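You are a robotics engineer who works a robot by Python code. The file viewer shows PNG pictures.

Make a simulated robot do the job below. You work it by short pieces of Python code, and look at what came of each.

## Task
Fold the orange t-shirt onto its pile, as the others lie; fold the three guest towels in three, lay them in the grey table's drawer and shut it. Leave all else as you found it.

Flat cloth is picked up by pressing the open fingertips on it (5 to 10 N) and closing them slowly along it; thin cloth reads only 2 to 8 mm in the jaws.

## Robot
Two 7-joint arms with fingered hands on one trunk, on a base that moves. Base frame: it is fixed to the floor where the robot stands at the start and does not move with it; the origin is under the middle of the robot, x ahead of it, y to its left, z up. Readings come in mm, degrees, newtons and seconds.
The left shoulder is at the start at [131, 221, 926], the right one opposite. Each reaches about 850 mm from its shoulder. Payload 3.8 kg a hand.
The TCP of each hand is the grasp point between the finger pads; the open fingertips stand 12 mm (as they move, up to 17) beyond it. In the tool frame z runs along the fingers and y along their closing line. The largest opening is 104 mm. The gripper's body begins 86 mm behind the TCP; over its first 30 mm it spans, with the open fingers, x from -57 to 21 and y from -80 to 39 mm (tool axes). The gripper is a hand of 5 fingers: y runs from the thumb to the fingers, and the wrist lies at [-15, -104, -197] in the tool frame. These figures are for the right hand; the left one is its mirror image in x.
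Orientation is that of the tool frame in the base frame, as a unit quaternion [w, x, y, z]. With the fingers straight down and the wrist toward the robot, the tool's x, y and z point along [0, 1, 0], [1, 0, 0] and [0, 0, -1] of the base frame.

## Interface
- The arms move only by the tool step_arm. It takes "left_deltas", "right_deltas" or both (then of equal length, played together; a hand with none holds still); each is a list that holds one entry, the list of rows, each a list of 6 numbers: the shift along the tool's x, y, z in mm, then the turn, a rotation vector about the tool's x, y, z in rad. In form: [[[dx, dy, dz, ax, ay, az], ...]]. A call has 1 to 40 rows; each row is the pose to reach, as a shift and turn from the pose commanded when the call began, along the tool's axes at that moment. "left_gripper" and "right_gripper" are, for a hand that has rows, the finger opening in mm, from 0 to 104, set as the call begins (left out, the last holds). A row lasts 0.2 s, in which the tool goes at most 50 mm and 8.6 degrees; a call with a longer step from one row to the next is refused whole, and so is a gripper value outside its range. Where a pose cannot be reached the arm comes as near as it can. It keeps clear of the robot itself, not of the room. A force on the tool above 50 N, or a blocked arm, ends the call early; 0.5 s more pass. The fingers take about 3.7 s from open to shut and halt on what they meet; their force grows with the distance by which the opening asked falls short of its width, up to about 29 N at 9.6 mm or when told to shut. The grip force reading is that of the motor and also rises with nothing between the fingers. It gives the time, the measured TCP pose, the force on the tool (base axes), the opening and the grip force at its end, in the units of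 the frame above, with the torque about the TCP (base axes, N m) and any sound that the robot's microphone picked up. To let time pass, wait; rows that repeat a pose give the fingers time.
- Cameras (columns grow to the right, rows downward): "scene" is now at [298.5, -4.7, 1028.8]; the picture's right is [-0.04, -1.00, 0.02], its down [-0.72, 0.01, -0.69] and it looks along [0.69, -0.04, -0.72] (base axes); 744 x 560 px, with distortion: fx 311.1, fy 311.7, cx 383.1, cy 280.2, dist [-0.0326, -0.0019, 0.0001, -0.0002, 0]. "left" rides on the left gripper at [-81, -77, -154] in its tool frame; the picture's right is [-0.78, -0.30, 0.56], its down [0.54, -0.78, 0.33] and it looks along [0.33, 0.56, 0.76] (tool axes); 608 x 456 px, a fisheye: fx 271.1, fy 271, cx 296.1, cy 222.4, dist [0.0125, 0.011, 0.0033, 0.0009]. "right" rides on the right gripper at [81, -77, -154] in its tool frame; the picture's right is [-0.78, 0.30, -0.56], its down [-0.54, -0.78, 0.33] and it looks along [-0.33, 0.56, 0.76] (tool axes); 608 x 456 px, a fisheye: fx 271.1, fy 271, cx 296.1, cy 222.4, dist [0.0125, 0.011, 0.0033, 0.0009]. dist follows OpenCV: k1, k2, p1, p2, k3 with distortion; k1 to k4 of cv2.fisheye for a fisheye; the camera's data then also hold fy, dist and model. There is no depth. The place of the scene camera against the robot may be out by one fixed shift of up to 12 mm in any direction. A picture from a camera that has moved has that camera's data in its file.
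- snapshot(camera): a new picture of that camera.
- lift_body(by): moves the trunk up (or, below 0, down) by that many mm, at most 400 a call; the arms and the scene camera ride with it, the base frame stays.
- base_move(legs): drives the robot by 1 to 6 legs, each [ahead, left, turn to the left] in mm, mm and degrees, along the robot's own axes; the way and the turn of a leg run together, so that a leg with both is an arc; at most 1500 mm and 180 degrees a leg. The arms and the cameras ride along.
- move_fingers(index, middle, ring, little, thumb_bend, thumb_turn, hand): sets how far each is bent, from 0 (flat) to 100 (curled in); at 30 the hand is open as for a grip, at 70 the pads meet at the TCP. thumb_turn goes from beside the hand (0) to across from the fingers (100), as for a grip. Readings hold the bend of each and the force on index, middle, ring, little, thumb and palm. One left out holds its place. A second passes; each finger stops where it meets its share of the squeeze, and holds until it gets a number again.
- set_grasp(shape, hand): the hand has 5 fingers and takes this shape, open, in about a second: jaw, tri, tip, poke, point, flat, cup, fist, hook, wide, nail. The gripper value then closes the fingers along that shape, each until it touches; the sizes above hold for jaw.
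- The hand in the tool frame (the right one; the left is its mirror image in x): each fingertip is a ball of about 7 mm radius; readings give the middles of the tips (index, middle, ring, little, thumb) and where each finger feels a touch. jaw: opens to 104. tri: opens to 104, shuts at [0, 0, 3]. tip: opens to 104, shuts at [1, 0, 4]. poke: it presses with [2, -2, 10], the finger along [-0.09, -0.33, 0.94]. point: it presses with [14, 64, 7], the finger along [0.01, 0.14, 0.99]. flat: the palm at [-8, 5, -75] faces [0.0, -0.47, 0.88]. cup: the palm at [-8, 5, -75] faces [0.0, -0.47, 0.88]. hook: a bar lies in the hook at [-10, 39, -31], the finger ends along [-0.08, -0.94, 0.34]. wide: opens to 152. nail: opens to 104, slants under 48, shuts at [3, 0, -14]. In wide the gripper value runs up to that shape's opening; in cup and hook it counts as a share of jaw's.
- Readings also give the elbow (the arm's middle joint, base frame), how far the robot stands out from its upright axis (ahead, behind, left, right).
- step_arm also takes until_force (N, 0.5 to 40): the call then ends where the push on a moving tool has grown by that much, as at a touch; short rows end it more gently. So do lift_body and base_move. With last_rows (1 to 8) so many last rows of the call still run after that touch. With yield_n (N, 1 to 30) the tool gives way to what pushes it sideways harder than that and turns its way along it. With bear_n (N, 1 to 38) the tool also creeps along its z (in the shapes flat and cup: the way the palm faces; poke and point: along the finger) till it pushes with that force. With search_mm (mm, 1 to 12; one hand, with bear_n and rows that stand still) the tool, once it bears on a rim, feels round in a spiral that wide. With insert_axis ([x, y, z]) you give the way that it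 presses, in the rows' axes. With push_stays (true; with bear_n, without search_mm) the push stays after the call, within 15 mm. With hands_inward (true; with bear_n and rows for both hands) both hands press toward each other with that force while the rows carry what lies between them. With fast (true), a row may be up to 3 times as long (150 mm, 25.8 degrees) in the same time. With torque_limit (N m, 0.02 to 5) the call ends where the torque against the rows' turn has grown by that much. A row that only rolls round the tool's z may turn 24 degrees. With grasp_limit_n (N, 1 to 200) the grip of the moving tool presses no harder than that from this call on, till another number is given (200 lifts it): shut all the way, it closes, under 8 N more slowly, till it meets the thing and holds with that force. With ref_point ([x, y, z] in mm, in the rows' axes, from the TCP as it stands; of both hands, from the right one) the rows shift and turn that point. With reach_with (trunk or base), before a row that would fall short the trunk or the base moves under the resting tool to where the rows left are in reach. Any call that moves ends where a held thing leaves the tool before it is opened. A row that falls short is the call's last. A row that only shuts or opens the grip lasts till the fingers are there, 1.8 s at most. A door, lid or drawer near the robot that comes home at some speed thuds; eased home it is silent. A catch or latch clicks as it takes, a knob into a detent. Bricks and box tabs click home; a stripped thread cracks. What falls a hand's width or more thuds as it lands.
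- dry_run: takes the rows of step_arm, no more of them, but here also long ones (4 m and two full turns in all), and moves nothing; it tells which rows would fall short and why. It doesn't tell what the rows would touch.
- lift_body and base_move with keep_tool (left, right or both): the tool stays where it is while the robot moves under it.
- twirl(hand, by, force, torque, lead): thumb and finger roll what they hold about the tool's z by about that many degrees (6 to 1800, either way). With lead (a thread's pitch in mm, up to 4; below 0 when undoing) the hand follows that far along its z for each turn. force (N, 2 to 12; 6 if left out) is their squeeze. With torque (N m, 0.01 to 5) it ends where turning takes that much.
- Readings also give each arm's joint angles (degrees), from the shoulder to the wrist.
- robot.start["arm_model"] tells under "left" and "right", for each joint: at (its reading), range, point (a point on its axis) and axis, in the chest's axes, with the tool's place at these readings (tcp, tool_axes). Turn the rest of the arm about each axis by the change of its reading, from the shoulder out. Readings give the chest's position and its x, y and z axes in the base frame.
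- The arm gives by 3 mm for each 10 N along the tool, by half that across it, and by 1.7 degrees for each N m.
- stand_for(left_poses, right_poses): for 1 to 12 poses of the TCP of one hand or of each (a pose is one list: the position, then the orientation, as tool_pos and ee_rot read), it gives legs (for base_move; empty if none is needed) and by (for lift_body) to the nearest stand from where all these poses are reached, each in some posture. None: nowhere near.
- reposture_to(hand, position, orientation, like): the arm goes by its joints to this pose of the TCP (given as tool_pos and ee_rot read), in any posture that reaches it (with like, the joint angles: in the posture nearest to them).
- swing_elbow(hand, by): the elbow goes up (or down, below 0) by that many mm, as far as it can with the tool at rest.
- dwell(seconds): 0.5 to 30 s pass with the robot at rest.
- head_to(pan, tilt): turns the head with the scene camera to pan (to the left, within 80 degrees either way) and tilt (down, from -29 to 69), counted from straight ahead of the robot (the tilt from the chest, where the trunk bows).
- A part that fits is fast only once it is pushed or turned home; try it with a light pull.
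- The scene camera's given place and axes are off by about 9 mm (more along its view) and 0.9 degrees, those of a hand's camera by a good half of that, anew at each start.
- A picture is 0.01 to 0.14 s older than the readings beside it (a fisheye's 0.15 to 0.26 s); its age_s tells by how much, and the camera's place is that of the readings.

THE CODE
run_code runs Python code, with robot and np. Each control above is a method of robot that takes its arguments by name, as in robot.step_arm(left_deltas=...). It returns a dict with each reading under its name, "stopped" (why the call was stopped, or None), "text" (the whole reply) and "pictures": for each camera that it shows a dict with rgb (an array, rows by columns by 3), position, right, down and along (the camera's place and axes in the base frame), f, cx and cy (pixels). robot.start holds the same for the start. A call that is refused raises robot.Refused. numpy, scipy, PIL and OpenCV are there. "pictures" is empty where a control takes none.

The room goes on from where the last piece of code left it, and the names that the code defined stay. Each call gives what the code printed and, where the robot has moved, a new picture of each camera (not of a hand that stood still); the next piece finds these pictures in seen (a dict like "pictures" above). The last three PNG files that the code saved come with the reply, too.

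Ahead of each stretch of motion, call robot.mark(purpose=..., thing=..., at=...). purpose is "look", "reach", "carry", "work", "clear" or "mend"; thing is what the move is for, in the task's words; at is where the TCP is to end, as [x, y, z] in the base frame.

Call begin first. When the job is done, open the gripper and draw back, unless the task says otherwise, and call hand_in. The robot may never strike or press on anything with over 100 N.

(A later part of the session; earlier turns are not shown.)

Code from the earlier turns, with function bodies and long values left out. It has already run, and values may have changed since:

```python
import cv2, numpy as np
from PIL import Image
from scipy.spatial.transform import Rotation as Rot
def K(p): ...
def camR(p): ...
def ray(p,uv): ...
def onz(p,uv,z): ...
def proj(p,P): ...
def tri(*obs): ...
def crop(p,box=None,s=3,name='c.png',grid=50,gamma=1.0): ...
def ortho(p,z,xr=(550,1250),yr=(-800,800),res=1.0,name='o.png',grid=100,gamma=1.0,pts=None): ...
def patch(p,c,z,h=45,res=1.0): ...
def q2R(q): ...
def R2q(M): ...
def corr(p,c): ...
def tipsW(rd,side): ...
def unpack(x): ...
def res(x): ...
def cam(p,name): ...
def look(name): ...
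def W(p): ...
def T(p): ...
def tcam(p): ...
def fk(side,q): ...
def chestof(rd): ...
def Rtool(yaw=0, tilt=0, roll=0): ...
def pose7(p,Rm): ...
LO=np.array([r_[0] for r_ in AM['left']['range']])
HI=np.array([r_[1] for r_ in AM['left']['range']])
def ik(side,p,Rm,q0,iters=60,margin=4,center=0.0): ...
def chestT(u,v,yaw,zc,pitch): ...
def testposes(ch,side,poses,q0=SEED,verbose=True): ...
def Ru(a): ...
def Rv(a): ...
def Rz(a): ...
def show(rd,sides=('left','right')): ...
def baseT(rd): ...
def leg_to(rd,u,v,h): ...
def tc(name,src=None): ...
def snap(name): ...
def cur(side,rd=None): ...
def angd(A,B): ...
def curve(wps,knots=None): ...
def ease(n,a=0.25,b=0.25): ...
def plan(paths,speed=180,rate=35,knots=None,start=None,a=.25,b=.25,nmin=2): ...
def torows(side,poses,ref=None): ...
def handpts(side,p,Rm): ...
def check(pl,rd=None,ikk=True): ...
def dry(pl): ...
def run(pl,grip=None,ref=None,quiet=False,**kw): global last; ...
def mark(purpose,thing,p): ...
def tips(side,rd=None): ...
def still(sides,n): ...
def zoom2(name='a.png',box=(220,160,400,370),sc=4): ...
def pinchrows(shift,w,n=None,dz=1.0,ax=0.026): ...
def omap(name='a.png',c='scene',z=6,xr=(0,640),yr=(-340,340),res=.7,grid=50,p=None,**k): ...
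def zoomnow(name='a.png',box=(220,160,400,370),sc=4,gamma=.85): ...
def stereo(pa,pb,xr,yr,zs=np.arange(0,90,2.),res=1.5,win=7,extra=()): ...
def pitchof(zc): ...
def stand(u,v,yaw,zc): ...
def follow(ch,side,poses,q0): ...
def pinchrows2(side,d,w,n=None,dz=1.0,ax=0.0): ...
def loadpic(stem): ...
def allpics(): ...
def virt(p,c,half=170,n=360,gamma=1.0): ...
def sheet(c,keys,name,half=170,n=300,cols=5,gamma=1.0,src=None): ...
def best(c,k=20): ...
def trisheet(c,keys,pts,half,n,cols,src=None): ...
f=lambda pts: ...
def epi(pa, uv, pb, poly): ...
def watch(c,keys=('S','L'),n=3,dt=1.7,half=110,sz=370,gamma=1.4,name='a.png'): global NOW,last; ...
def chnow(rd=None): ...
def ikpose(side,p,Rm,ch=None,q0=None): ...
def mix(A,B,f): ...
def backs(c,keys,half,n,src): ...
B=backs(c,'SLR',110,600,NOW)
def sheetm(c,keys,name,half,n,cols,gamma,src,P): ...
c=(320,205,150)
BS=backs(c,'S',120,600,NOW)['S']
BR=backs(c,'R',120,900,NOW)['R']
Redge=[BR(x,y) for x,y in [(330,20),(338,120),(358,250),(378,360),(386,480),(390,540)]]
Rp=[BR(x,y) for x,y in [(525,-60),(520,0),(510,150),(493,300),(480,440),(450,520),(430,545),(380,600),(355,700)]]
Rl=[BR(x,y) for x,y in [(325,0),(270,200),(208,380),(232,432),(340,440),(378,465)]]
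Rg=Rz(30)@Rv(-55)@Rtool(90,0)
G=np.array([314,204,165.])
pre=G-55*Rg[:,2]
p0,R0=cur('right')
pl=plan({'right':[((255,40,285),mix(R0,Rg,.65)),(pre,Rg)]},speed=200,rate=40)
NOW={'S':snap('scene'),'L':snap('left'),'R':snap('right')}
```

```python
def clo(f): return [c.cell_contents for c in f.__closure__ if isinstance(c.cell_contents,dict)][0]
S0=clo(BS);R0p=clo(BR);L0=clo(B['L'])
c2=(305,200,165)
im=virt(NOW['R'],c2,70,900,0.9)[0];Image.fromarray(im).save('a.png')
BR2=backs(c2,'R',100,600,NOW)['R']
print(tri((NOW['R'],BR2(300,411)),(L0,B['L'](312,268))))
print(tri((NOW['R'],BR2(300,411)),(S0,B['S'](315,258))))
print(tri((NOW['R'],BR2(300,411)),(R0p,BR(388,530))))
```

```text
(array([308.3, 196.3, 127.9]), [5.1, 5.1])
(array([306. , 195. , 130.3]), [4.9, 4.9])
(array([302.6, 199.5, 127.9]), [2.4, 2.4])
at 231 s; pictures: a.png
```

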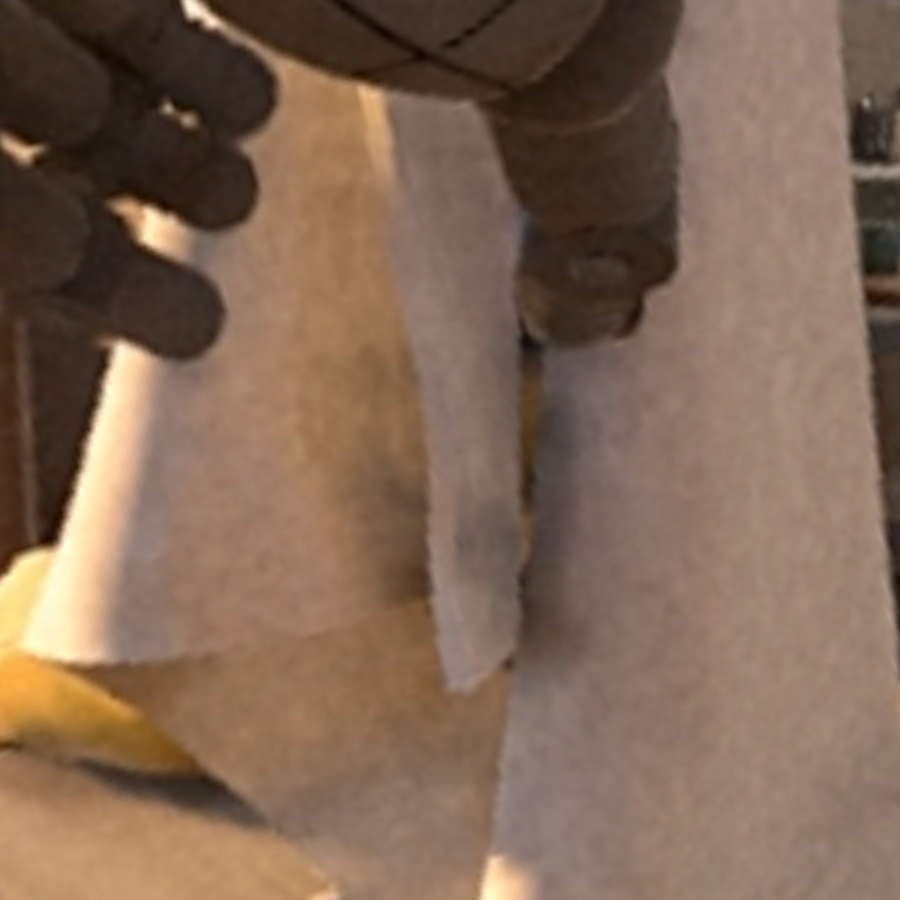

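```python
G=np.array([314,202,156.])
pl=plan({'right':[(G,Rg)]},speed=80)
run(pl)
NOW={'S':snap('scene'),'L':snap('left'),'R':snap('right')}
sheetm((310,200,160),['L','R'],'a.png',70,800,2,0.9,NOW,[G]+list(tips('right')))
```

```text
t 232.6 stopped None base [381.0, 62.2, -4.5] trunk [-371.0, 86.0] chest [-300.4  -27.9  501.4] pitch 1.2 out [630.0, 370.0, 500.0, 360.0]
  right [314.2 202.  156.5] F [-1.  -0.3  0.1] w 40.3 g 0.0 ff [0.0, 0.1, 0.1, 0.1, 0.1, 0.0] q [  62  -13  -73   30  115  -32 -137] elb [ -15 -160  373]
   right off [ 0.2 -0.   0.5] ang 0.5
["right joints allow a turn about the tool's z of: [50.0, -20.0]"]
at 233 s; pictures: scene, right, a.png
```

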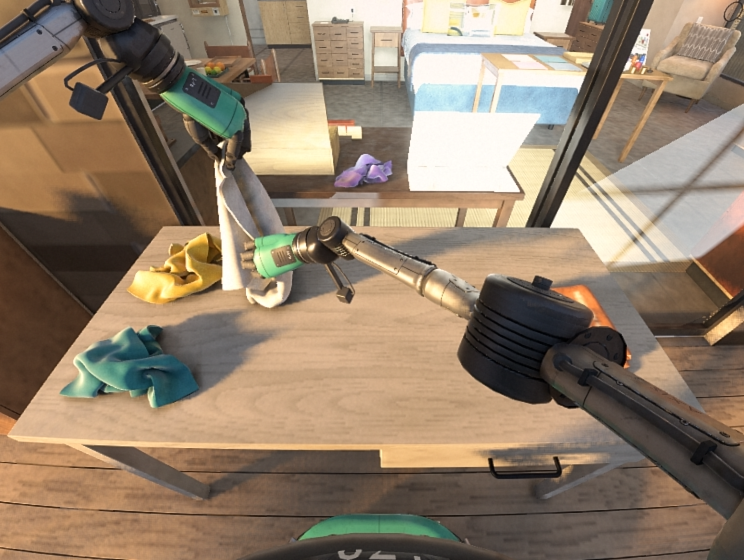

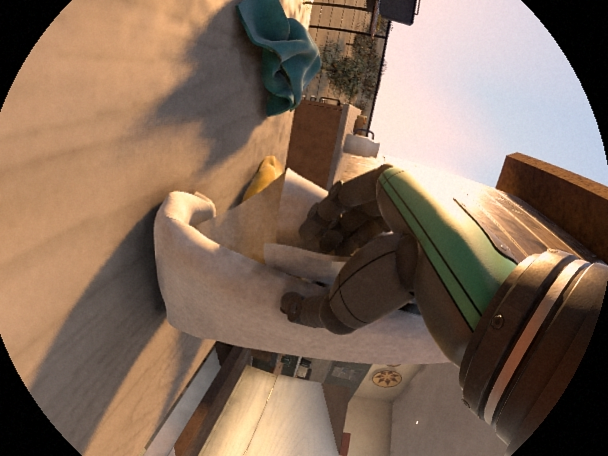

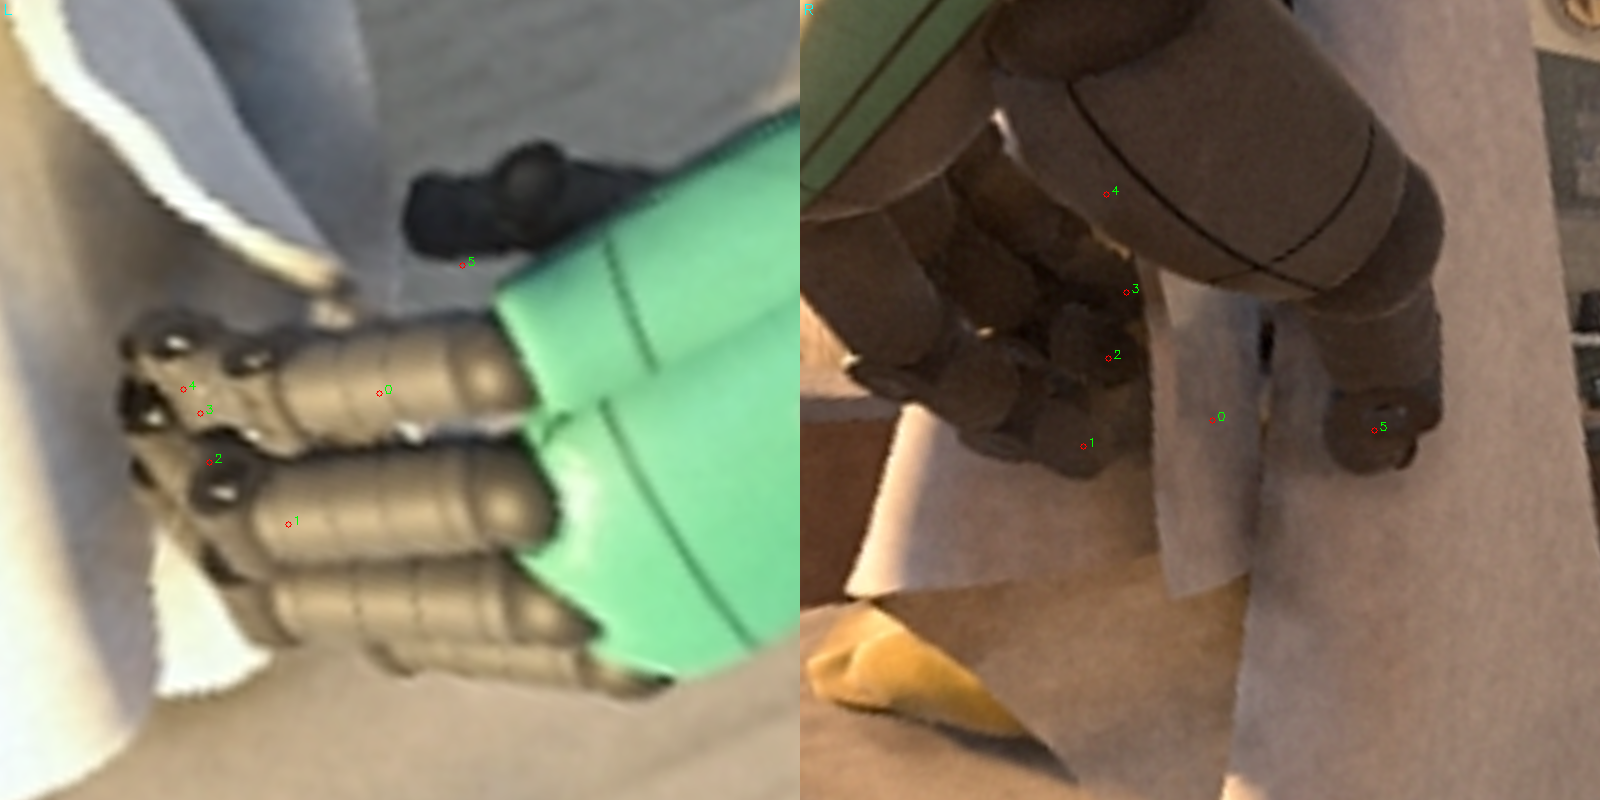

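```python
rows=pinchrows2('right',(0,0,-5),42,dz=0.0)
last=robot.step_arm(right_deltas=[rows],right_gripper=0);show(last,['right'])
NOW={'S':snap('scene'),'L':snap('left'),'R':snap('right')}
sheetm((310,200,160),['L','R'],'a.png',70,800,2,0.9,NOW,[cur('right')[0]]+list(tips('right')))
```

```text
t 237.1 stopped None base [381.0, 62.2, -4.5] trunk [-371.0, 86.0] chest [-300.3  -27.9  500.4] pitch 1.2 out [630.0, 370.0, 500.0, 360.0]
  right [314.5 202.4 151.1] F [-0.9  0.3  1.6] w 0.0 g 28.7 ff [0.0, 0.0, 0.0, 0.0, 0.1, 0.0] q [  63  -14  -77   28  121  -31 -140] elb [ -14 -157  375]
at 237 s; pictures: scene, right, a.png
```

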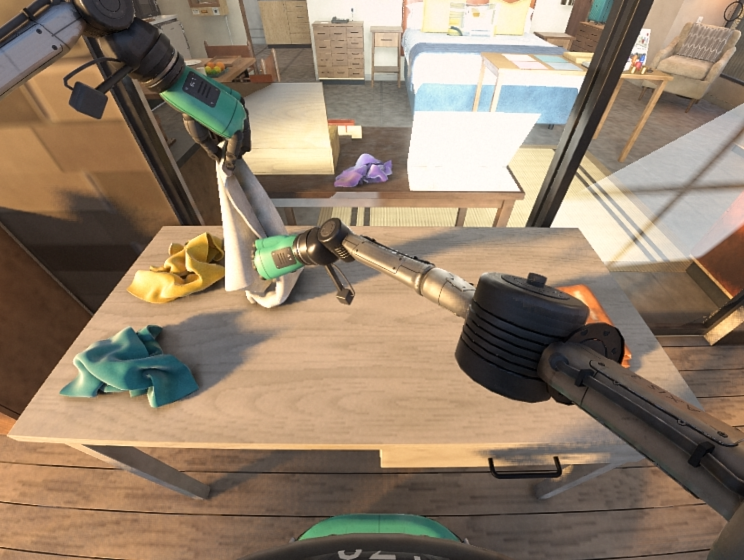

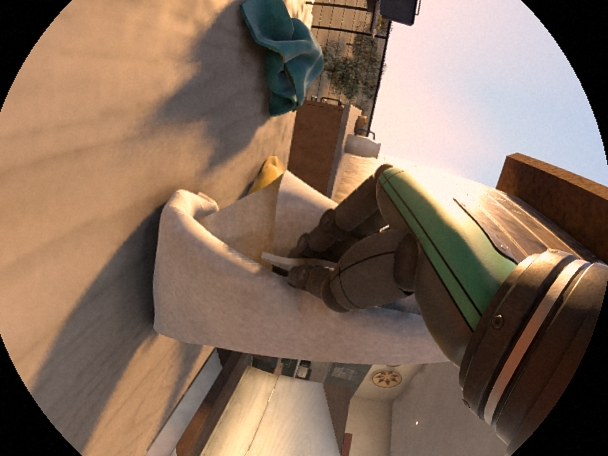

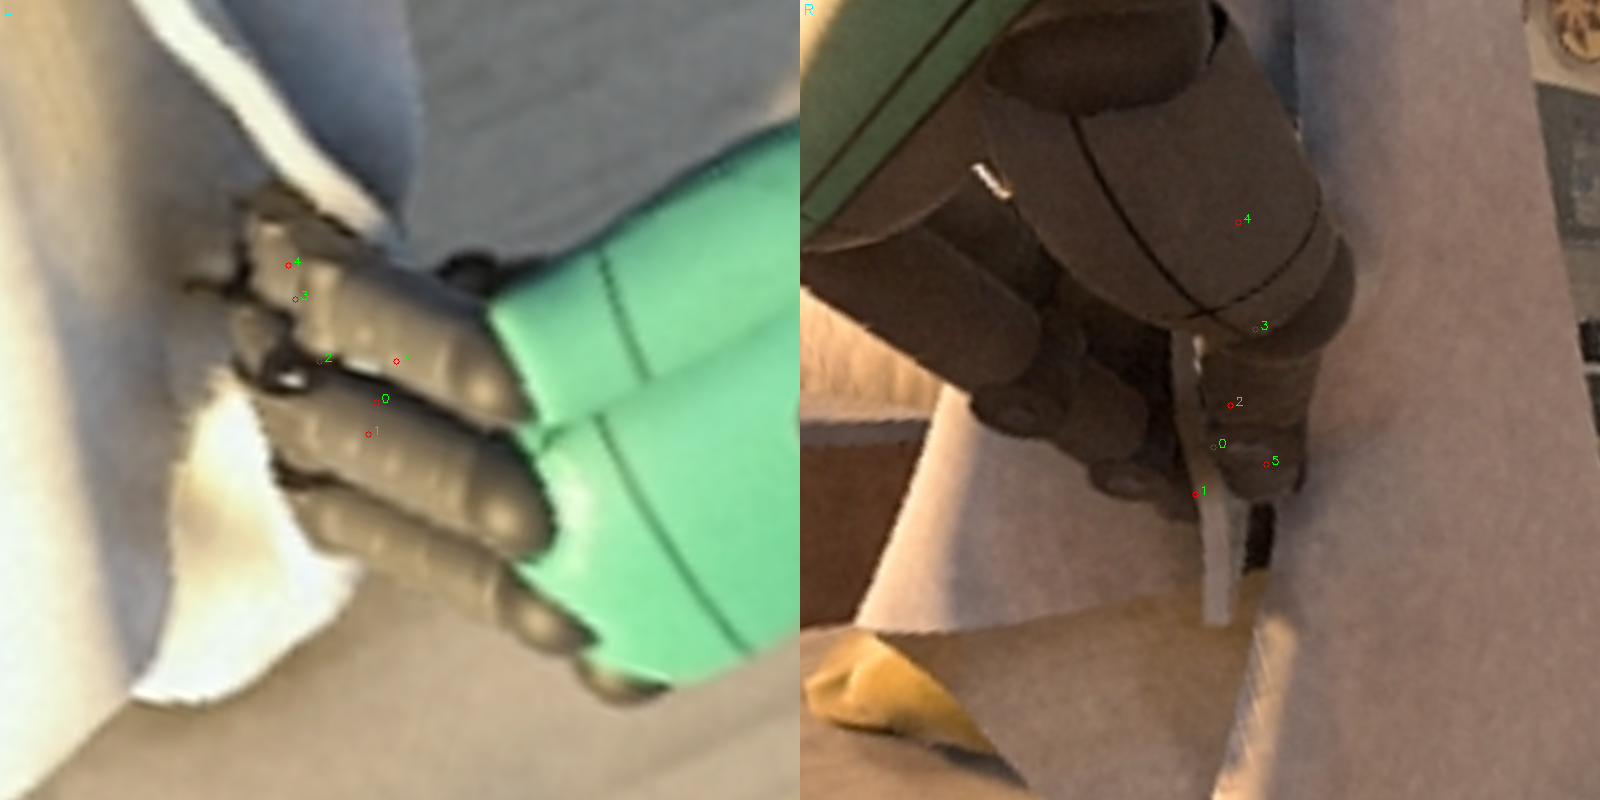

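```python
print(cur('left'),cur('right'))
```

```text
(array([318.9, 222.3, 385.3]), array([[ 0.9,  0. ,  0.4],
       [-0.1, -1. ,  0.3],
       [ 0.4, -0.3, -0.9]])) (array([314.5, 202.4, 151.1]), array([[-0.5, -0.5,  0.7],
       [-0.3,  0.9,  0.4],
       [-0.8, -0. , -0.6]]))
at 237 s; pictures: none, as the robot has not moved
```

```python
v0=-10;hs=112
ch=chnow()
qL=last['left_joint angles'];qR=[88,40,-73,73,106,-69,-55]
for (u,z) in [(420,500),(380,500),(300,500),(250,330),(100,167),(70,167),(250,15),(400,15)]:
    s=''
    for lean in (-40,-20,0,20,40):
        eL=ikpose('left',(u,v0+hs,z),Rv(lean)@Rtool(-50),ch,qL)[0];eR=ikpose('right',(u,v0-hs,z),Rv(lean)@Rtool(105),ch,qR)[0]
        s+=' | %d: %3.0f %3.0f'%(lean,eL,eR)
    print((u,z),s)
print(LO,HI)
```

```text
(420, 500)  | -40:   0   0 | -20:   0  54 | 0:  27 115 | 20:  89 172 | 40: 149 224
(380, 500)  | -40:   0   0 | -20:   0  21 | 0:   0  81 | 20:  56 138 | 40: 115 188
(300, 500)  | -40:   0   0 | -20:   0   0 | 0:   0  13 | 20:   0  69 | 40:  50 114
(250, 330)  | -40:   0   0 | -20:   0   0 | 0:   0   0 | 20:   0   0 | 40:   0  59
(100, 167)  | -40:   0   0 | -20:   0   0 | 0:   0   0 | 20:   0   0 | 40:   0   0
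(70, 167)  | -40:   0   0 | -20:   0   0 | 0:   0   0 | 20:   0   0 | 40:   0   0
(250, 15)  | -40:   0   0 | -20:   0   0 | 0:   0   2 | 20:   0  70 | 40:  38 124
(400, 15)  | -40:   0  30 | -20:   3  82 | 0:  45 127 | 20: 112 185 | 40: 157 243
[ -66.  -23. -147.    2. -164. -115. -172.] [170. 147. 147. 144. 164. 115. 172.]
at 237 s; pictures: none, as the robot has not moved
```

```python
for ub,zc in [(-278,300),(-278,360),(-278,420),(-250,330)]:
    ch=stand(ub,-24,0,zc);print('base',ub,'chest',ch[0])
    for (u,z) in [(400,500),(250,330),(70,167),(70,15),(240,15),(400,15)]:
        s=''
        for lean in (-40,-20,0,20,40):
            eL=ikpose('left',(u,v0+hs,z),Rv(lean)@Rtool(-50),ch,qL)[0];eR=ikpose('right',(u,v0-hs,z),Rv(lean)@Rtool(105),ch,qR)[0]
            s+=' | %d: %3.0f %3.0f'%(lean,eL,eR)
        print('  ',(u,z),s)
```

```text
base -278 chest [-184.4  -24.  -527. ]
   (400, 500)  | -40: 577 649 | -20: 631 694 | 0: 684 725 | 20: 725 727 | 40: 739 704
   (250, 330)  | -40: 394 474 | -20: 459 513 | 0: 508 530 | 20: 532 519 | 40: 535 488
   (70, 167)  | -40: 291 346 | -20: 323 358 | 0: 363 353 | 20: 369 326 | 40: 347 284
   (70, 15)  | -40: 139 175 | -20: 167 202 | 0: 205 209 | 20: 223 196 | 40: 217 164
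   (240, 15)  | -40: 101 175 | -20: 157 222 | 0: 211 257 | 20: 252 273 | 40: 279 262
   (400, 15)  | -40: 133 216 | -20: 195 272 | 0: 254 322 | 20: 310 374 | 40: 355 362
base -278 chest [-184.4  -24.  -467. ]
   (400, 500)  | -40: 518 591 | -20: 573 638 | 0: 625 670 | 20: 669 675 | 40: 685 654
   (250, 330)  | -40: 343 413 | -20: 397 458 | 0: 447 477 | 20: 477 470 | 40: 485 443
   (70, 167)  | -40: 232 284 | -20: 269 304 | 0: 290 301 | 20: 307 276 | 40: 294 238
   (70, 15)  | -40:  68 123 | -20: 117 148 | 0: 154 156 | 20: 173 145 | 40: 171 165
   (240, 15)  | -40:  43 120 | -20: 102 167 | 0: 154 205 | 20: 198 226 | 40: 273 221
   (400, 15)  | -40:  87 170 | -20: 148 228 | 0: 209 279 | 20: 266 317 | 40: 313 327
base -278 chest [-184.4  -24.  -407. ]
   (400, 500)  | -40: 460 534 | -20: 516 582 | 0: 568 615 | 20: 615 625 | 40: 633 606
   (250, 330)  | -40: 287 361 | -20: 345 403 | 0: 396 425 | 20: 426 424 | 40: 437 400
   (70, 167)  | -40: 153 204 | -20: 218 232 | 0: 243 239 | 20: 261 224 | 40: 243 190
   (70, 15)  | -40:  28  74 | -20:  73  98 | 0: 107 107 | 20: 127 101 | 40: 130 127
   (240, 15)  | -40:   0  67 | -20:  45 115 | 0: 100 192 | 20: 150 181 | 40: 277 199
   (400, 15)  | -40:  43 127 | -20: 105 185 | 0: 165 237 | 20: 223 278 | 40: 272 293
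base -250 chest [-156.4  -24.  -497. ]
   (400, 500)  | -40: 543 614 | -20: 594 661 | 0: 647 688 | 20: 690 688 | 40: 712 663
   (250, 330)  | -40: 360 446 | -20: 425 485 | 0: 479 497 | 20: 505 484 | 40: 500 452
   (70, 167)  | -40: 269 325 | -20: 308 336 | 0: 338 325 | 20: 333 293 | 40: 320 250
   (70, 15)  | -40: 103 154 | -20: 150 175 | 0: 183 177 | 20: 195 160 | 40: 186 128
   (240, 15)  | -40:  68 145 | -20: 126 188 | 0: 178 219 | 20: 218 235 | 40: 243 223
   (400, 15)  | -40:  98 181 | -20: 160 238 | 0: 220 287 | 20: 275 322 | 40: 320 343
at 237 s; pictures: none, as the robot has not moved
```

```python
def standT(u,v,yaw,zt):
    z0=stand(u,v,yaw,zt+799)[0][2]
    return stand(u,v,yaw,zt+799+(zt-z0))
print(standT(-278,-24,-.5,501)[0],chnow()[0])
for ub,zc in [(-278,300),(-278,360),(-278,420),(-250,330)]:
    ch=standT(ub,-24,0,zc);print('base',ub,'chest',ch[0])
    for (u,z) in [(400,500),(250,330),(70,167),(70,15),(240,15),(400,15)]:
        s=''
        for lean in (-40,-20,0,20,40):
            eL=ikpose('left',(u,v0+hs,z),Rv(lean)@Rtool(-50),ch,qL)[0];eR=ikpose('right',(u,v0-hs,z),Rv(lean)@Rtool(105),ch,qR)[0]
            s+=' | %d: %3.0f %3.0f'%(lean,eL,eR)
        print('  ',(u,z),s)
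```

```text
[-306.6  -23.8  501. ] [-300.3  -27.9  500.4]
base -278 chest [-251.5  -24.   300.5]
   (400, 500)  | -40:   0  21 | -20:   0  87 | 0:  58 137 | 20: 127 188 | 40: 183 227
   (250, 330)  | -40:   0   0 | -20:   0   0 | 0:   0   0 | 20:   0   0 | 40:   0  44
   (70, 167)  | -40: 152  63 | -20:  89   0 | 0:  24   0 | 20:   0   0 | 40:   0   0
   (70, 15)  | -40:  74  55 | -20:  75   0 | 0:  24   0 | 20:   0   0 | 40:   0   0
   (240, 15)  | -40:   0   0 | -20:   0   0 | 0:   0   0 | 20:   0   0 | 40:   0  14
   (400, 15)  | -40:   0   0 | -20:   0   0 | 0:   0  32 | 20:  11  93 | 40:  71 151
base -278 chest [-274.2  -24.   360.1]
   (400, 500)  | -40:   0   7 | -20:   0  66 | 0:  49 125 | 20: 115 178 | 40: 162 222
   (250, 330)  | -40:   0   0 | -20:   0   0 | 0:   0   0 | 20:   0   0 | 40:   0  43
   (70, 167)  | -40: 123  51 | -20:  77   0 | 0:  14   0 | 20:   0   0 | 40:   0   0
   (70, 15)  | -40:   2   0 | -20:  12   0 | 0:   0   0 | 20:   0   0 | 40:   0   0
   (240, 15)  | -40:   0   0 | -20:   0   0 | 0:   0   0 | 20:   0   0 | 40:   0  43
   (400, 15)  | -40:   0   0 | -20:   0   0 | 0:   0  61 | 20:  43 121 | 40:  98 180
base -278 chest [-298.  -24.  420.]
   (400, 500)  | -40:   0   0 | -20:   0  59 | 0:  41 119 | 20:  98 174 | 40: 157 222
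   (250, 330)  | -40:   0   0 | -20:   0   0 | 0:   0   0 | 20:   0   0 | 40:   0  53
   (70, 167)  | -40:  63  19 | -20:  43   0 | 0:   0   0 | 20:   0   0 | 40:   0   0
   (70, 15)  | -40:   0   0 | -20:   0   0 | 0:   0   0 | 20:   0   0 | 40:   0   0
   (240, 15)  | -40:   0   0 | -20:   0   0 | 0:   0   0 | 20:   0  23 | 40:   0  82
   (400, 15)  | -40:   0   0 | -20:   0  44 | 0:  14  95 | 20:  82 155 | 40: 132 214
base -250 chest [-234.7  -24.   330.3]
   (400, 500)  | -40:   0   0 | -20:   0  58 | 0:  31 109 | 20:  90 160 | 40: 146 200
   (250, 330)  | -40:   0   0 | -20:   0   0 | 0:   0   0 | 20:   0   0 | 40:   0  23
   (70, 167)  | -40: 168  84 | -20: 111  20 | 0:  46   0 | 20:   0   0 | 40:   0   0
   (70, 15)  | -40:  53  54 | -20:  69   2 | 0:  28   0 | 20:   0   0 | 40:   0   0
   (240, 15)  | -40:   0   0 | -20:   0   0 | 0:   0   0 | 20:   0   0 | 40:   0   0
   (400, 15)  | -40:   0   0 | -20:   0   0 | 0:   0  22 | 20:   0  82 | 40:  60 141
at 237 s; pictures: none, as the robot has not moved
```

```python
pL,RL=cur('left');pR,RR=cur('right')
RLh=Rv(-38)@Rtool(-55);RRh=Rv(-35)@Rtool(95)
Lw=[((322,205,395),mix(RL,RLh,.25)),((340,160,440),mix(RL,RLh,.6)),((365,v0+hs,500),RLh)]
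rel=[(-60,-70,-200),(-55,-170,-120),(0,-2*hs,0)]
Rw=[(np.array(Lw[i][0])+rel[i],mix(RR,RRh,f)) for i,f in enumerate((.25,.6,1))]
pl=plan({'left':Lw,'right':Rw},speed=170,knots=[0,1,2.3,4])
print([round(np.linalg.norm(a[0]-b[0])) for a,b in zip(pl['left'],pl['right'])])
check(pl);dry(pl)
```

```text
[234, 233, 232, 230, 228, 226, 223, 219, 215, 213, 212, 213, 215, 215, 215, 216, 217, 218, 219, 221, 222, 223, 223, 224, 224]
left rows 25 body zmin 403 ikerr 0 elbow zmin 485 qend [ 87  46 -63  90  74 -50 -21]
right rows 25 body zmin 153 ikerr 0 elbow zmin 371 qend [ 115   29 -101   61  128  -58  -79]
every row is in reach
left fingertips at the last pose, as now bent (base frame): [[1031.0, 136.0, 1294.0], [1041.0, 150.0, 1302.0], [1050.0, 158.0, 1312.0], [1051.0, 166.0, 1331.0], [1028.0, 149.0, 1293.0]]
right fingertips at the last pose, as now bent (base frame): [[1009.0, -79.0, 1290.0], [1026.0, -79.0, 1300.0], [1036.0, -81.0, 1312.0], [1041.0, -78.0, 1332.0], [1014.0, -90.0, 1295.0]]
at 237 s; pictures: scene
```

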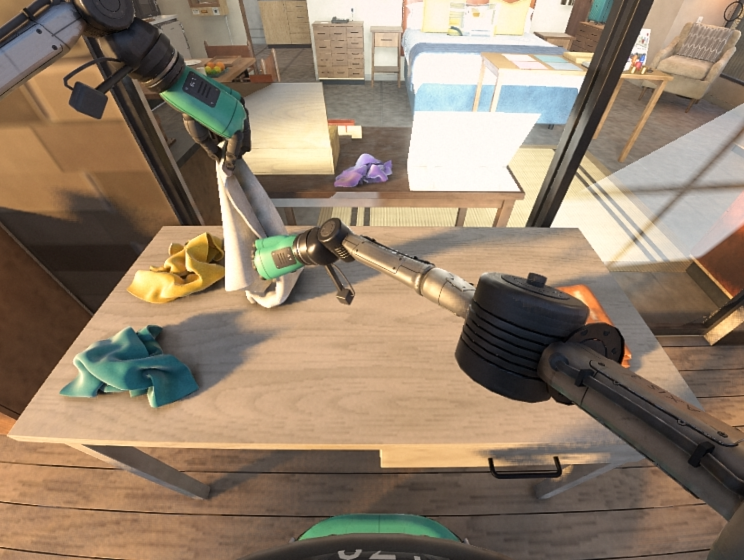

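```python
mark('carry','white guest towel (spread by two corners)',(365,v0-hs,500))
run(pl)
NOW={'S':snap('scene'),'L':snap('left'),'R':snap('right')}
sheet((365,v0,270),['S'],'a.png',half=300,n=900,cols=1,gamma=1.2,src=NOW)
```

```text
t 242.7 stopped None base [381.0, 62.2, -4.5] trunk [-371.0, 86.0] chest [-300.3  -28.1  500.5] pitch 1.2 out [670.0, 370.0, 490.0, 410.0]
  left [362.5  92.9 505.6] F [  0.9 -16.5   4.6] w 0.0 g 29.1 ff [0.0, 0.1, 0.0, 0.1, 0.1, 0.1] q [ 87  46 -63  90  75 -49 -22] elb [-33 379 497]
  right [ 358.7 -117.7  495.9] F [-2.1 17.  -5.6] w 0.0 g 28.8 ff [0.0, 0.0, 0.1, 0.1, 0.0, 0.1] q [ 117   29 -104   63  131  -58  -81] elb [ -19 -368  611]
   left off [-2.5 -9.1  5.6] ang 1.6
   right off [-6.3  4.3 -4.1] ang 1.9
['clock: 242.7', 'left_tool_pos: [1027.7, 135.0, 1304.6]', 'left_ee_rot: [0.119, 0.912, 0.244, 0.308]', 'left_wrist_force: [-0.2, -16.5, 4.6]', 'left_moment: [-0.36, -0.1, -0.3]', 'left_gripper_width: 0.0', 'left_grip_force: 29.1', 'left_shape: jaw', 'left_bend: [62.0, 71.0, 71.0, 72.0, 73.0, 100.0]', 'left_finger forces: [0.0, 0.1, 0.0, 0.1, 0.1, 0.1]', 'left_fingertips: [[-8.3, 11.7, 6.3], [13.5, 0.9, 4.8], [27.1, -0.5, 1.0], [42.8, 0.0, -12.8], [-2.8, -2.5, 1.7]]', 'left_joint angles: [86.9, 45.5, -62.8, 90.2, 75.2, -48.7, -21.8]', 'left_elbow: [653.0, 447.9, 1296.0]', 'right_tool_pos: [1009.5, -74.8, 1294.9]', 'right_ee_rot: [0.296, -0.024, 0.954, -0.028]', 'right_wrist_force: [-0.9, 17.1, -5.6]', 'right_moment: [-0.8, 0.04, 0.55]', 'right_gripper_width: 0.0', 'right_grip_force: 28.8', 'right_shape: jaw', 'right_bend: [69.0, 71.0, 71.0, 69.0, 69.0, 100.0]', 'right_finger forces: [0.0, 0.0, 0.1, 0.1, 0.0, 0.1]', 'right_fingertips: [[7.3, 3.4, 4.7], [-12.0, 1.7, 5.1], [-28.5, 1.5, 1.6], [-38.4, 7.7, -9.8], [1.0, -9.4, 3.6]]', 'right_joint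 angles: [117.0, 28.8, -103.9, 62.8, 130.8, -57.9, -80.6]', 'right_elbow: [616.0, -299.0, 1410.0]', "left joints allow a turn about the tool's z of: [100.0, -130.0]", "right joints allow a turn about the tool's z of: [40.0, -40.0]", 'trunk travel left (down, up): [-371.0, 86.0]', 'robot x, y, heading: [381.0, 62.2, -4.5]', 'stands out: [670.0, 370.0, 490.0, 410.0]', 'chest position: [358.2, 59.6, 1299.5]', 'chest axes: [[0.9966, -0.0795, -0.0215], [0.0795, 0.9968, 0.0], [0.0215, -0.0017, 0.9998]]', 'head pan, tilt: [0.1, 45.1]']
at 243 s; pictures: scene, right, left, a.png
```

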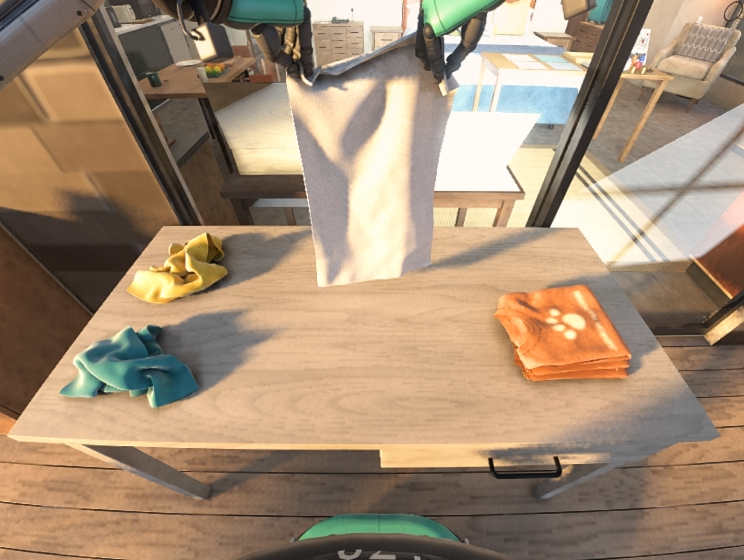

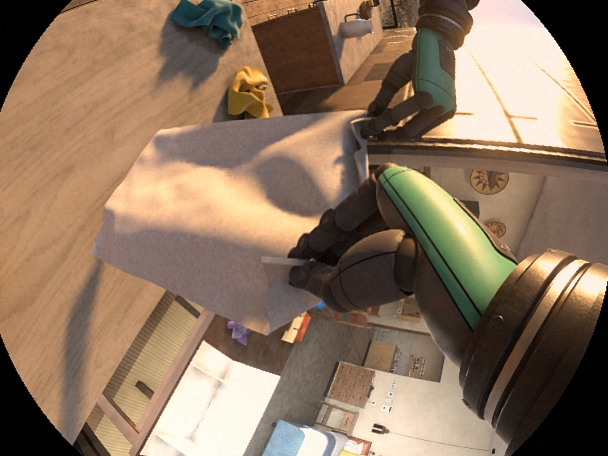

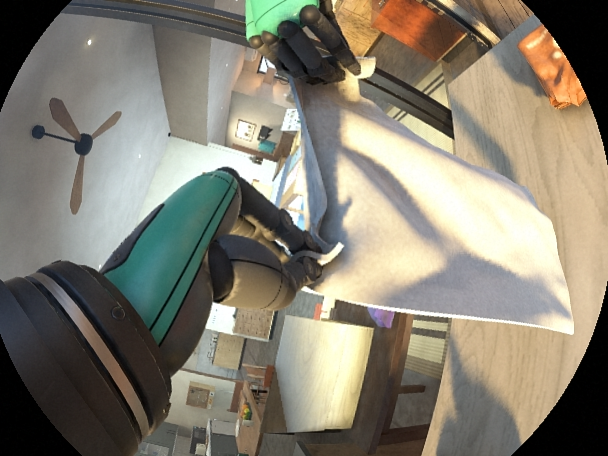

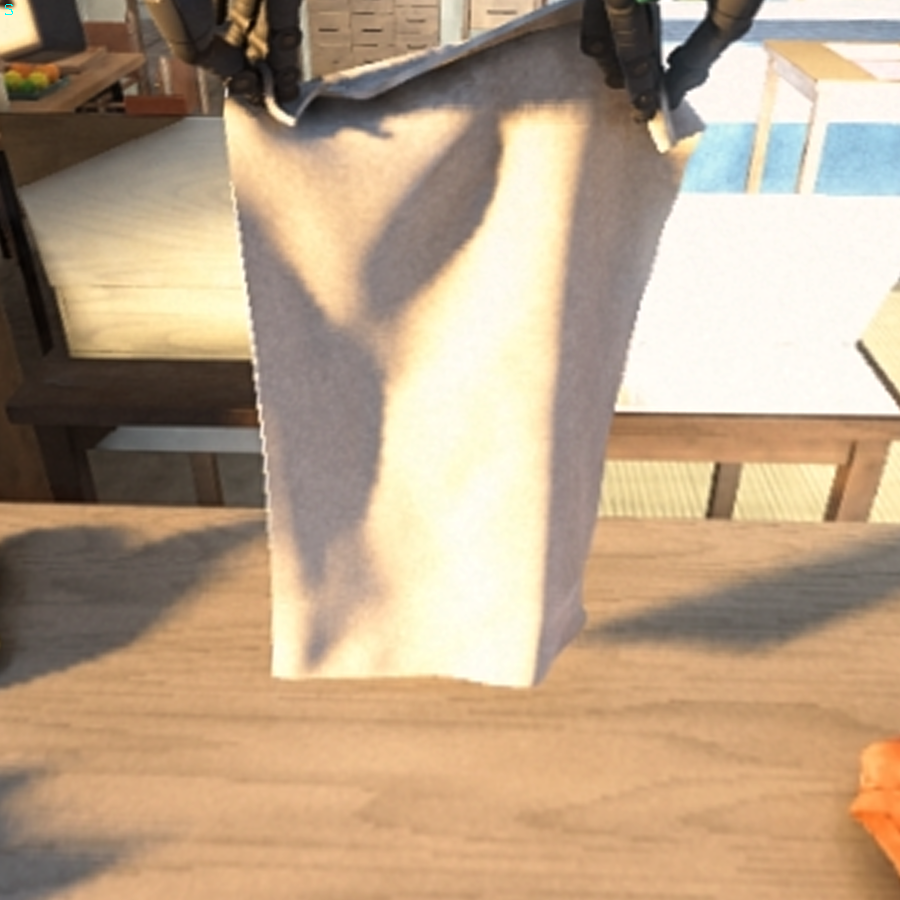

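```python
s=set(l.split(':')[0] for l in last['text'].split('\n'))
pL,RL=cur('left');pR,RR=cur('right')
mark('carry','white guest towel (ease the tension)',pR+[0,14,0])
pl=plan({'left':[(pL+[0,-14,0],RL)],'right':[(pR+[0,14,0],RR)]},speed=60)
run(pl)
NOW={'S':snap('scene'),'L':snap('left'),'R':snap('right')}
sheet((365,v0,270),['S'],'a.png',half=300,n=900,cols=1,gamma=1.2,src=NOW)
```

```text
t 244.4 stopped None base [381.0, 62.2, -4.5] trunk [-371.0, 86.0] chest [-300.   -28.3  499.4] pitch 1.3 out [680.0, 370.0, 480.0, 400.0]
  left [364.2  84.7 502.5] F [ 0.  -4.7  1.3] w 0.0 g 28.9 ff [0.0, 0.1, 0.0, 0.0, 0.0, 0.0] q [ 89  44 -66  90  74 -48 -19] elb [-28 376 501]
  right [ 361.6 -108.8  497.7] F [-1.4  5.2 -2.2] w 0.0 g 28.7 ff [0.1, 0.0, 0.0, 0.1, 0.0, 0.1] q [ 117   28 -104   62  130  -57  -79] elb [ -17 -363  611]
   left off [ 1.7  5.8 -3.1] ang 0.9
   right off [ 2.9 -5.2  1.8] ang 1.2
at 245 s; pictures: scene, right, left, a.png
```

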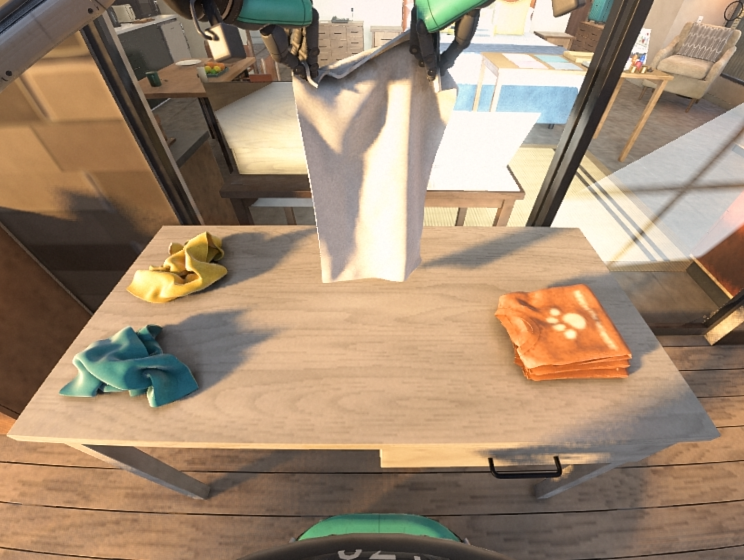

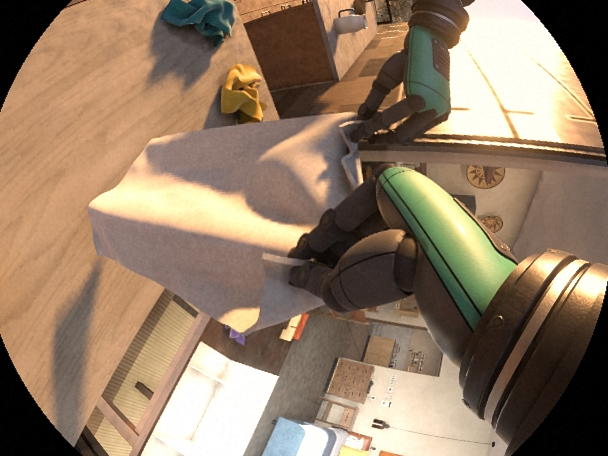

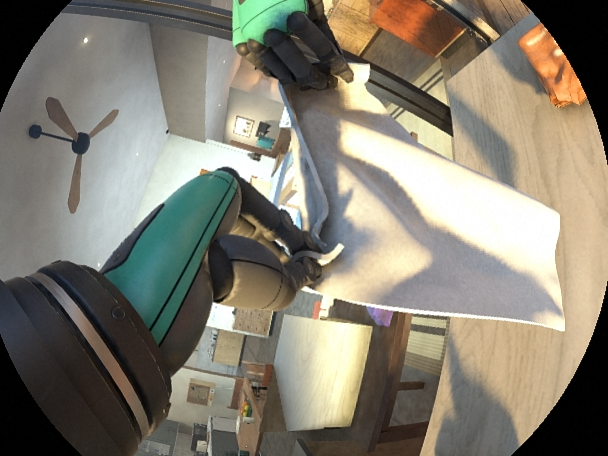

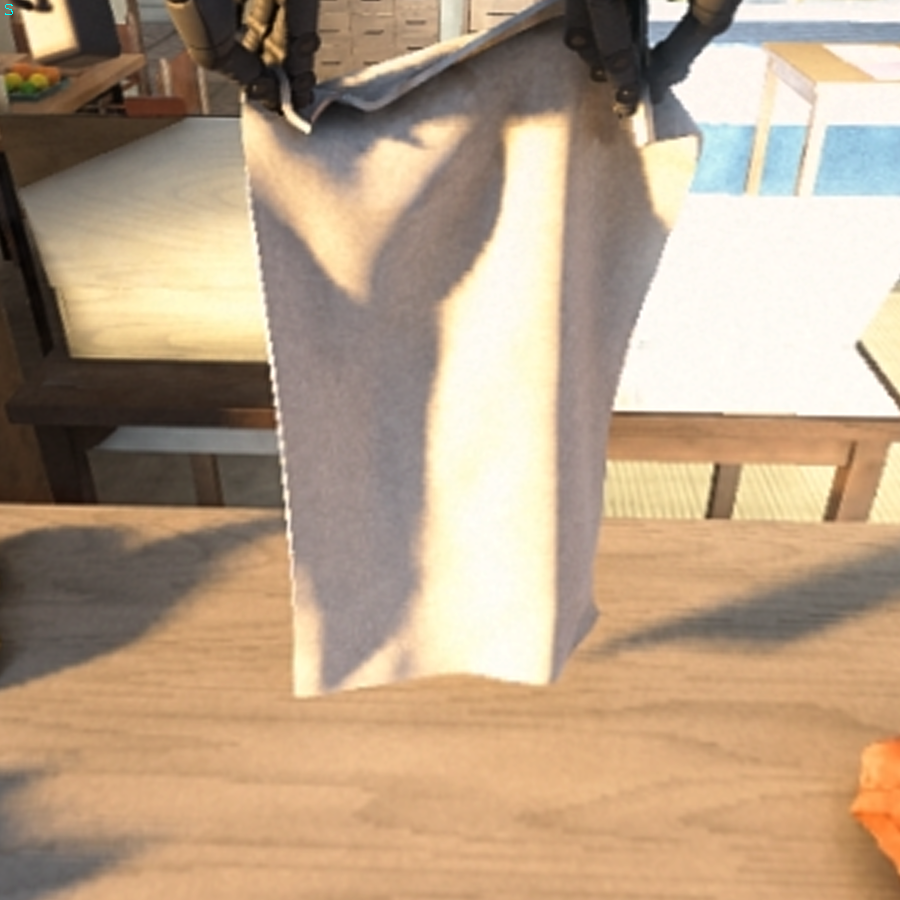

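```python
def idealR(phi):
    # phi: angle of the cloth below the hand from straight down toward +u
    l=np.array([np.sin(np.radians(phi)),0,-np.cos(np.radians(phi))]);sv=np.array([0,1.,0])
    c35,s35=np.cos(np.radians(35)),np.sin(np.radians(35))
    z=c35*l-s35*sv;x=-s35*l-c35*sv;y=np.cross(z,x)
    return np.c_[x,y,z]
print(np.round(idealR(0),2),angd(cur('right')[1],idealR(0)))
rng=np.random.default_rng(0)
def bestR(side,p,Rid,ch,q0,R0,n=60):
    best=None
    # walk from R0 toward the ideal, with random tries
    Rb=R0;ab=angd(R0,Rid);qb=q0
    e,q,_=ikpose(side,p,R0,ch,q0)
    if e>1: ab=1e3+e
    for i in range(n):
        Rn=Rot.from_rotvec(rng.normal(size=3)*.15).as_matrix()@mix(Rb,Rid,rng.uniform(0,.2))
        e,q,el=ikpose(side,p,Rn,ch,qb)
        a=angd(Rn,Rid) if e<1 and np.min(np.minimum(q-LO,HI-q))>8 else 1e3+e
        if a<ab: Rb,ab,qb=Rn,a,q
    return Rb,ab,qb
ch=chnow();Rb=cur('right')[1];qb=np.array(last['right_joint angles'])
for (u,z,phi) in [(365,490,0),(320,440,10),(250,350,20),(150,250,25),(70,167,20)]:
    Rb,ab,qb=bestR('right',(u,v0-105,z),idealR(phi),ch,qb,Rb,n=120)
    print((u,z),round(ab),np.round(qb),'z',np.round(Rb[:,2],2),'y',np.round(Rb[:,1],2),'wrist',np.round(Rb@[-15,-104,-197]))
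```

```text
[[-0.  -1.   0. ]
 [-0.8  0.  -0.6]
 [ 0.6 -0.  -0.8]] 104.26827747860231
(365, 490) 51 [ 110.  -12.  -96.   22.   77. -105. -152.] z [ 0.8 -0.3 -0.6] y [-0.6 -0.3 -0.7] wrist [-83. 106. 178.]
(320, 440) 34 [ 111.   -1. -102.   44.   93. -107. -133.] z [ 0.7 -0.4 -0.7] y [-0.7 -0.1 -0.7] wrist [-49.  98. 195.]
(250, 350) 17 [ 108.    3. -110.   63.  100. -106. -111.] z [ 0.5 -0.5 -0.7] y [-0.8 -0.1 -0.6] wrist [-17. 123. 186.]
(150, 250) 3 [ 100.    8. -112.   79.  107. -104.  -98.] z [ 0.3 -0.6 -0.8] y [-0.9 -0.  -0.4] wrist [ 30. 124. 183.]
(70, 167) 1 [  89.   10. -113.   89.  102.  -99.  -85.] z [ 0.3 -0.6 -0.8] y [-0.9 -0.  -0.3] wrist [ 43. 129. 177.]
at 245 s; pictures: none, as the robot has not moved
```

```python
NOW={'S':snap('scene'),'L':snap('left'),'R':snap('right')}
sheet((390,v0,60),['S','L','R'],'a.png',half=200,n=600,cols=3,gamma=1.2,src=NOW)
def frame(z,y):
    z=np.array(z,float);z/=np.linalg.norm(z);y=np.array(y,float);y-=z*(y@z);y/=np.linalg.norm(y);return np.c_[np.cross(y,z),y,z]
RR1=frame((.76,-.15,-.63),(-.62,.05,-.76));RR1=mix(cur('right')[1],frame((.78,-.28,-.56),(-.62,-.2,-.74)),.85)
RL1=Ru(-40)@Rtool(-5,25)
print(angd(RR1,idealR(0)),np.round(RL1,2))
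pl=plan({'left':[((360,v0+108,497),RL1)],'right':[((355,v0-108,497),RR1)]},speed=120,rate=30)
check(pl);dry(pl)
```

```text
54.2287448842624 [[ 0.1  0.9  0.4]
 [ 0.8  0.2 -0.6]
 [-0.6  0.4 -0.7]]
left rows 18 body zmin 488 ikerr 0 elbow zmin 453 qend [ 74  50 -54  99  52 -47  70]
right rows 18 body zmin 470 ikerr 0 elbow zmin 611 qend [ 120   -4 -117   34  112  -95 -136]
every row is in reach
left fingertips at the last pose, as now bent (base frame): [[1037.0, 136.0, 1298.0], [1031.0, 150.0, 1282.0], [1030.0, 163.0, 1276.0], [1027.0, 184.0, 1276.0], [1025.0, 140.0, 1294.0]]
right fingertips at the last pose, as now bent (base frame): [[1006.0, -83.0, 1293.0], [1013.0, -66.0, 1290.0], [1017.0, -50.0, 1292.0], [1009.0, -36.0, 1295.0], [1014.0, -79.0, 1302.0]]
at 247 s; pictures: scene, a.png
```

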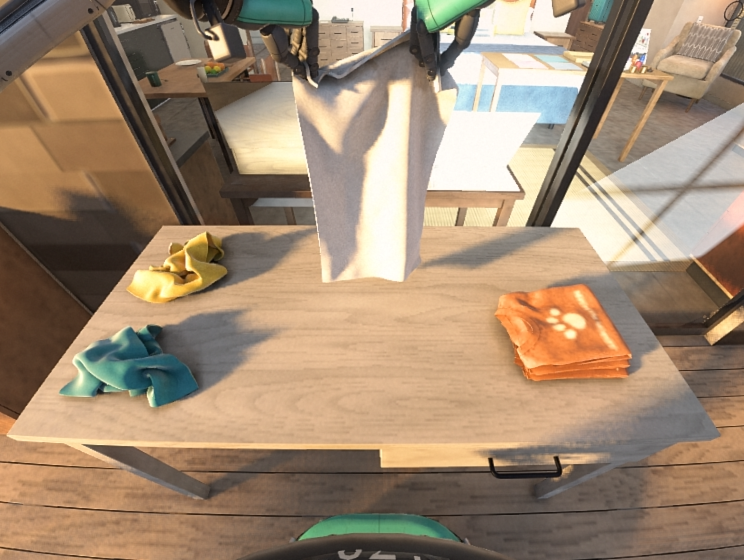

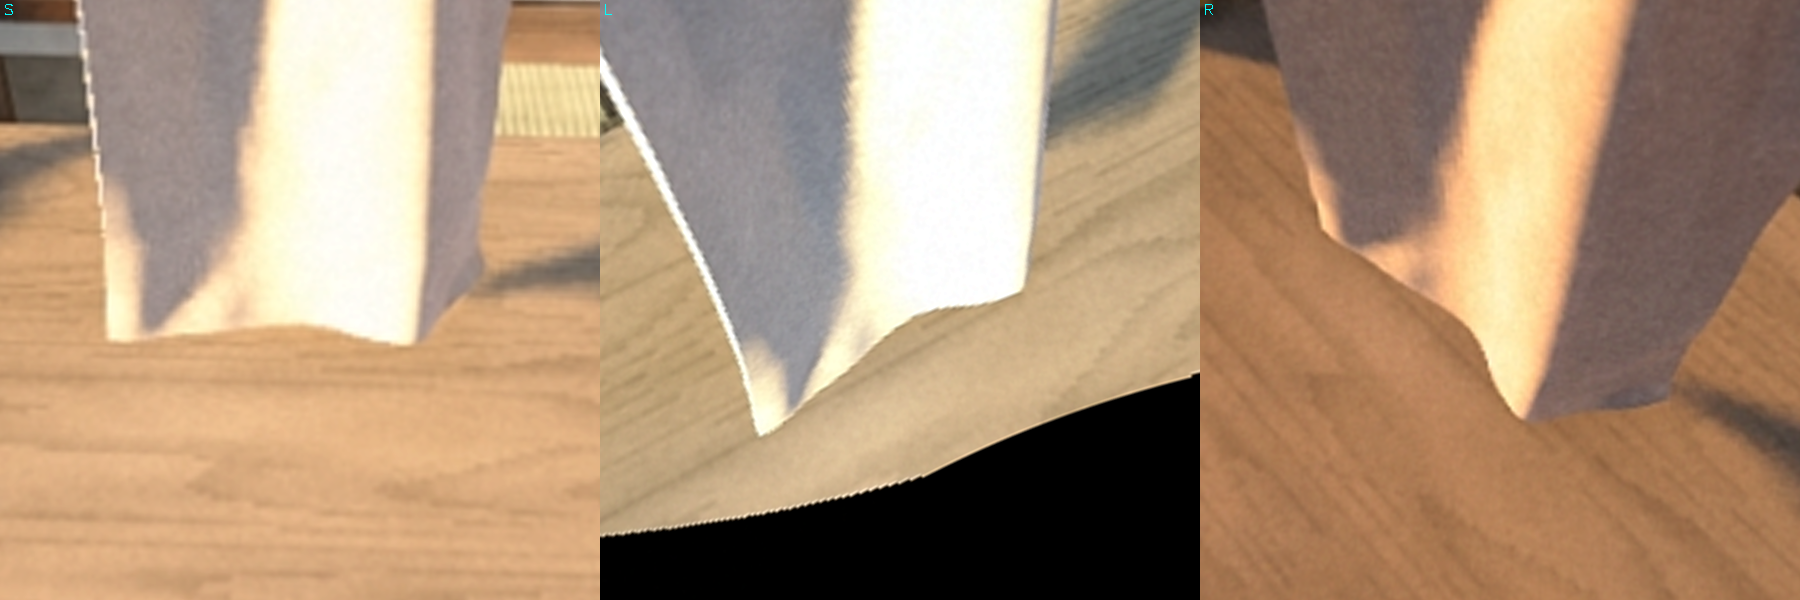

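```python
for pp in [[(108,341),(762,435),(1323,230)],[(415,345),(1025,290),(1527,420)],[(484,268),(1672,400)]]:
    print(trisheet((390,v0,60),['S','L','R'],pp,200,600,3,src=NOW))
pL,RL=cur('left');pR,RR=cur('right')
pl=plan({'left':[((362,85,501),mix(RL,RL1,.5)),((360,94,500),RL1)],'right':[((359,-108,499),mix(RR,RR1,.5)),((357,-118,500),RR1)]},speed=120,rate=32,knots=[0,1,2])
mark('carry','white guest towel (hang it flat)',(357,-118,500))
run(pl)
NOW={'S':snap('scene'),'L':snap('left'),'R':snap('right')}
sheet((365,v0,290),['S'],'a.png',half=300,n=900,cols=1,gamma=1.2,src=NOW)
```

```text
(array([341.2, 109.8,  68. ]), [0.9, 6.9, 6.2])
(array([348.2, -84.6,  64.3]), [1.2, 4.7, 3.8])
(array([ 420.7, -135.6,   63.5]), [1.0, 1.0])
t 251.2 stopped None base [381.1, 62.2, -4.5] trunk [-371.0, 86.0] chest [-300.5  -28.1  501.5] pitch 1.2 out [660.0, 370.0, 500.0, 360.0]
  left [361.2  96.4 497.9] F [-0.6 -0.  -0.4] w 0.0 g 28.6 ff [0.1, 0.0, 0.1, 0.0, 0.0, 0.1] q [ 73  49 -53  99  51 -48  70] elb [-52 394 451]
  right [ 358.9 -118.7  501.3] F [-1.1  0.2 -0.3] w 0.0 g 29.0 ff [0.1, 0.1, 0.0, 0.0, 0.1, 0.1] q [ 115   -4 -102   30   98  -99 -136] elb [   4 -206  612]
   left off [ 1.2  2.4 -2.1] ang 0.3
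   right off [ 1.9 -0.7  1.3] ang 1.0
at 252 s; pictures: scene, right, left, a.png
```

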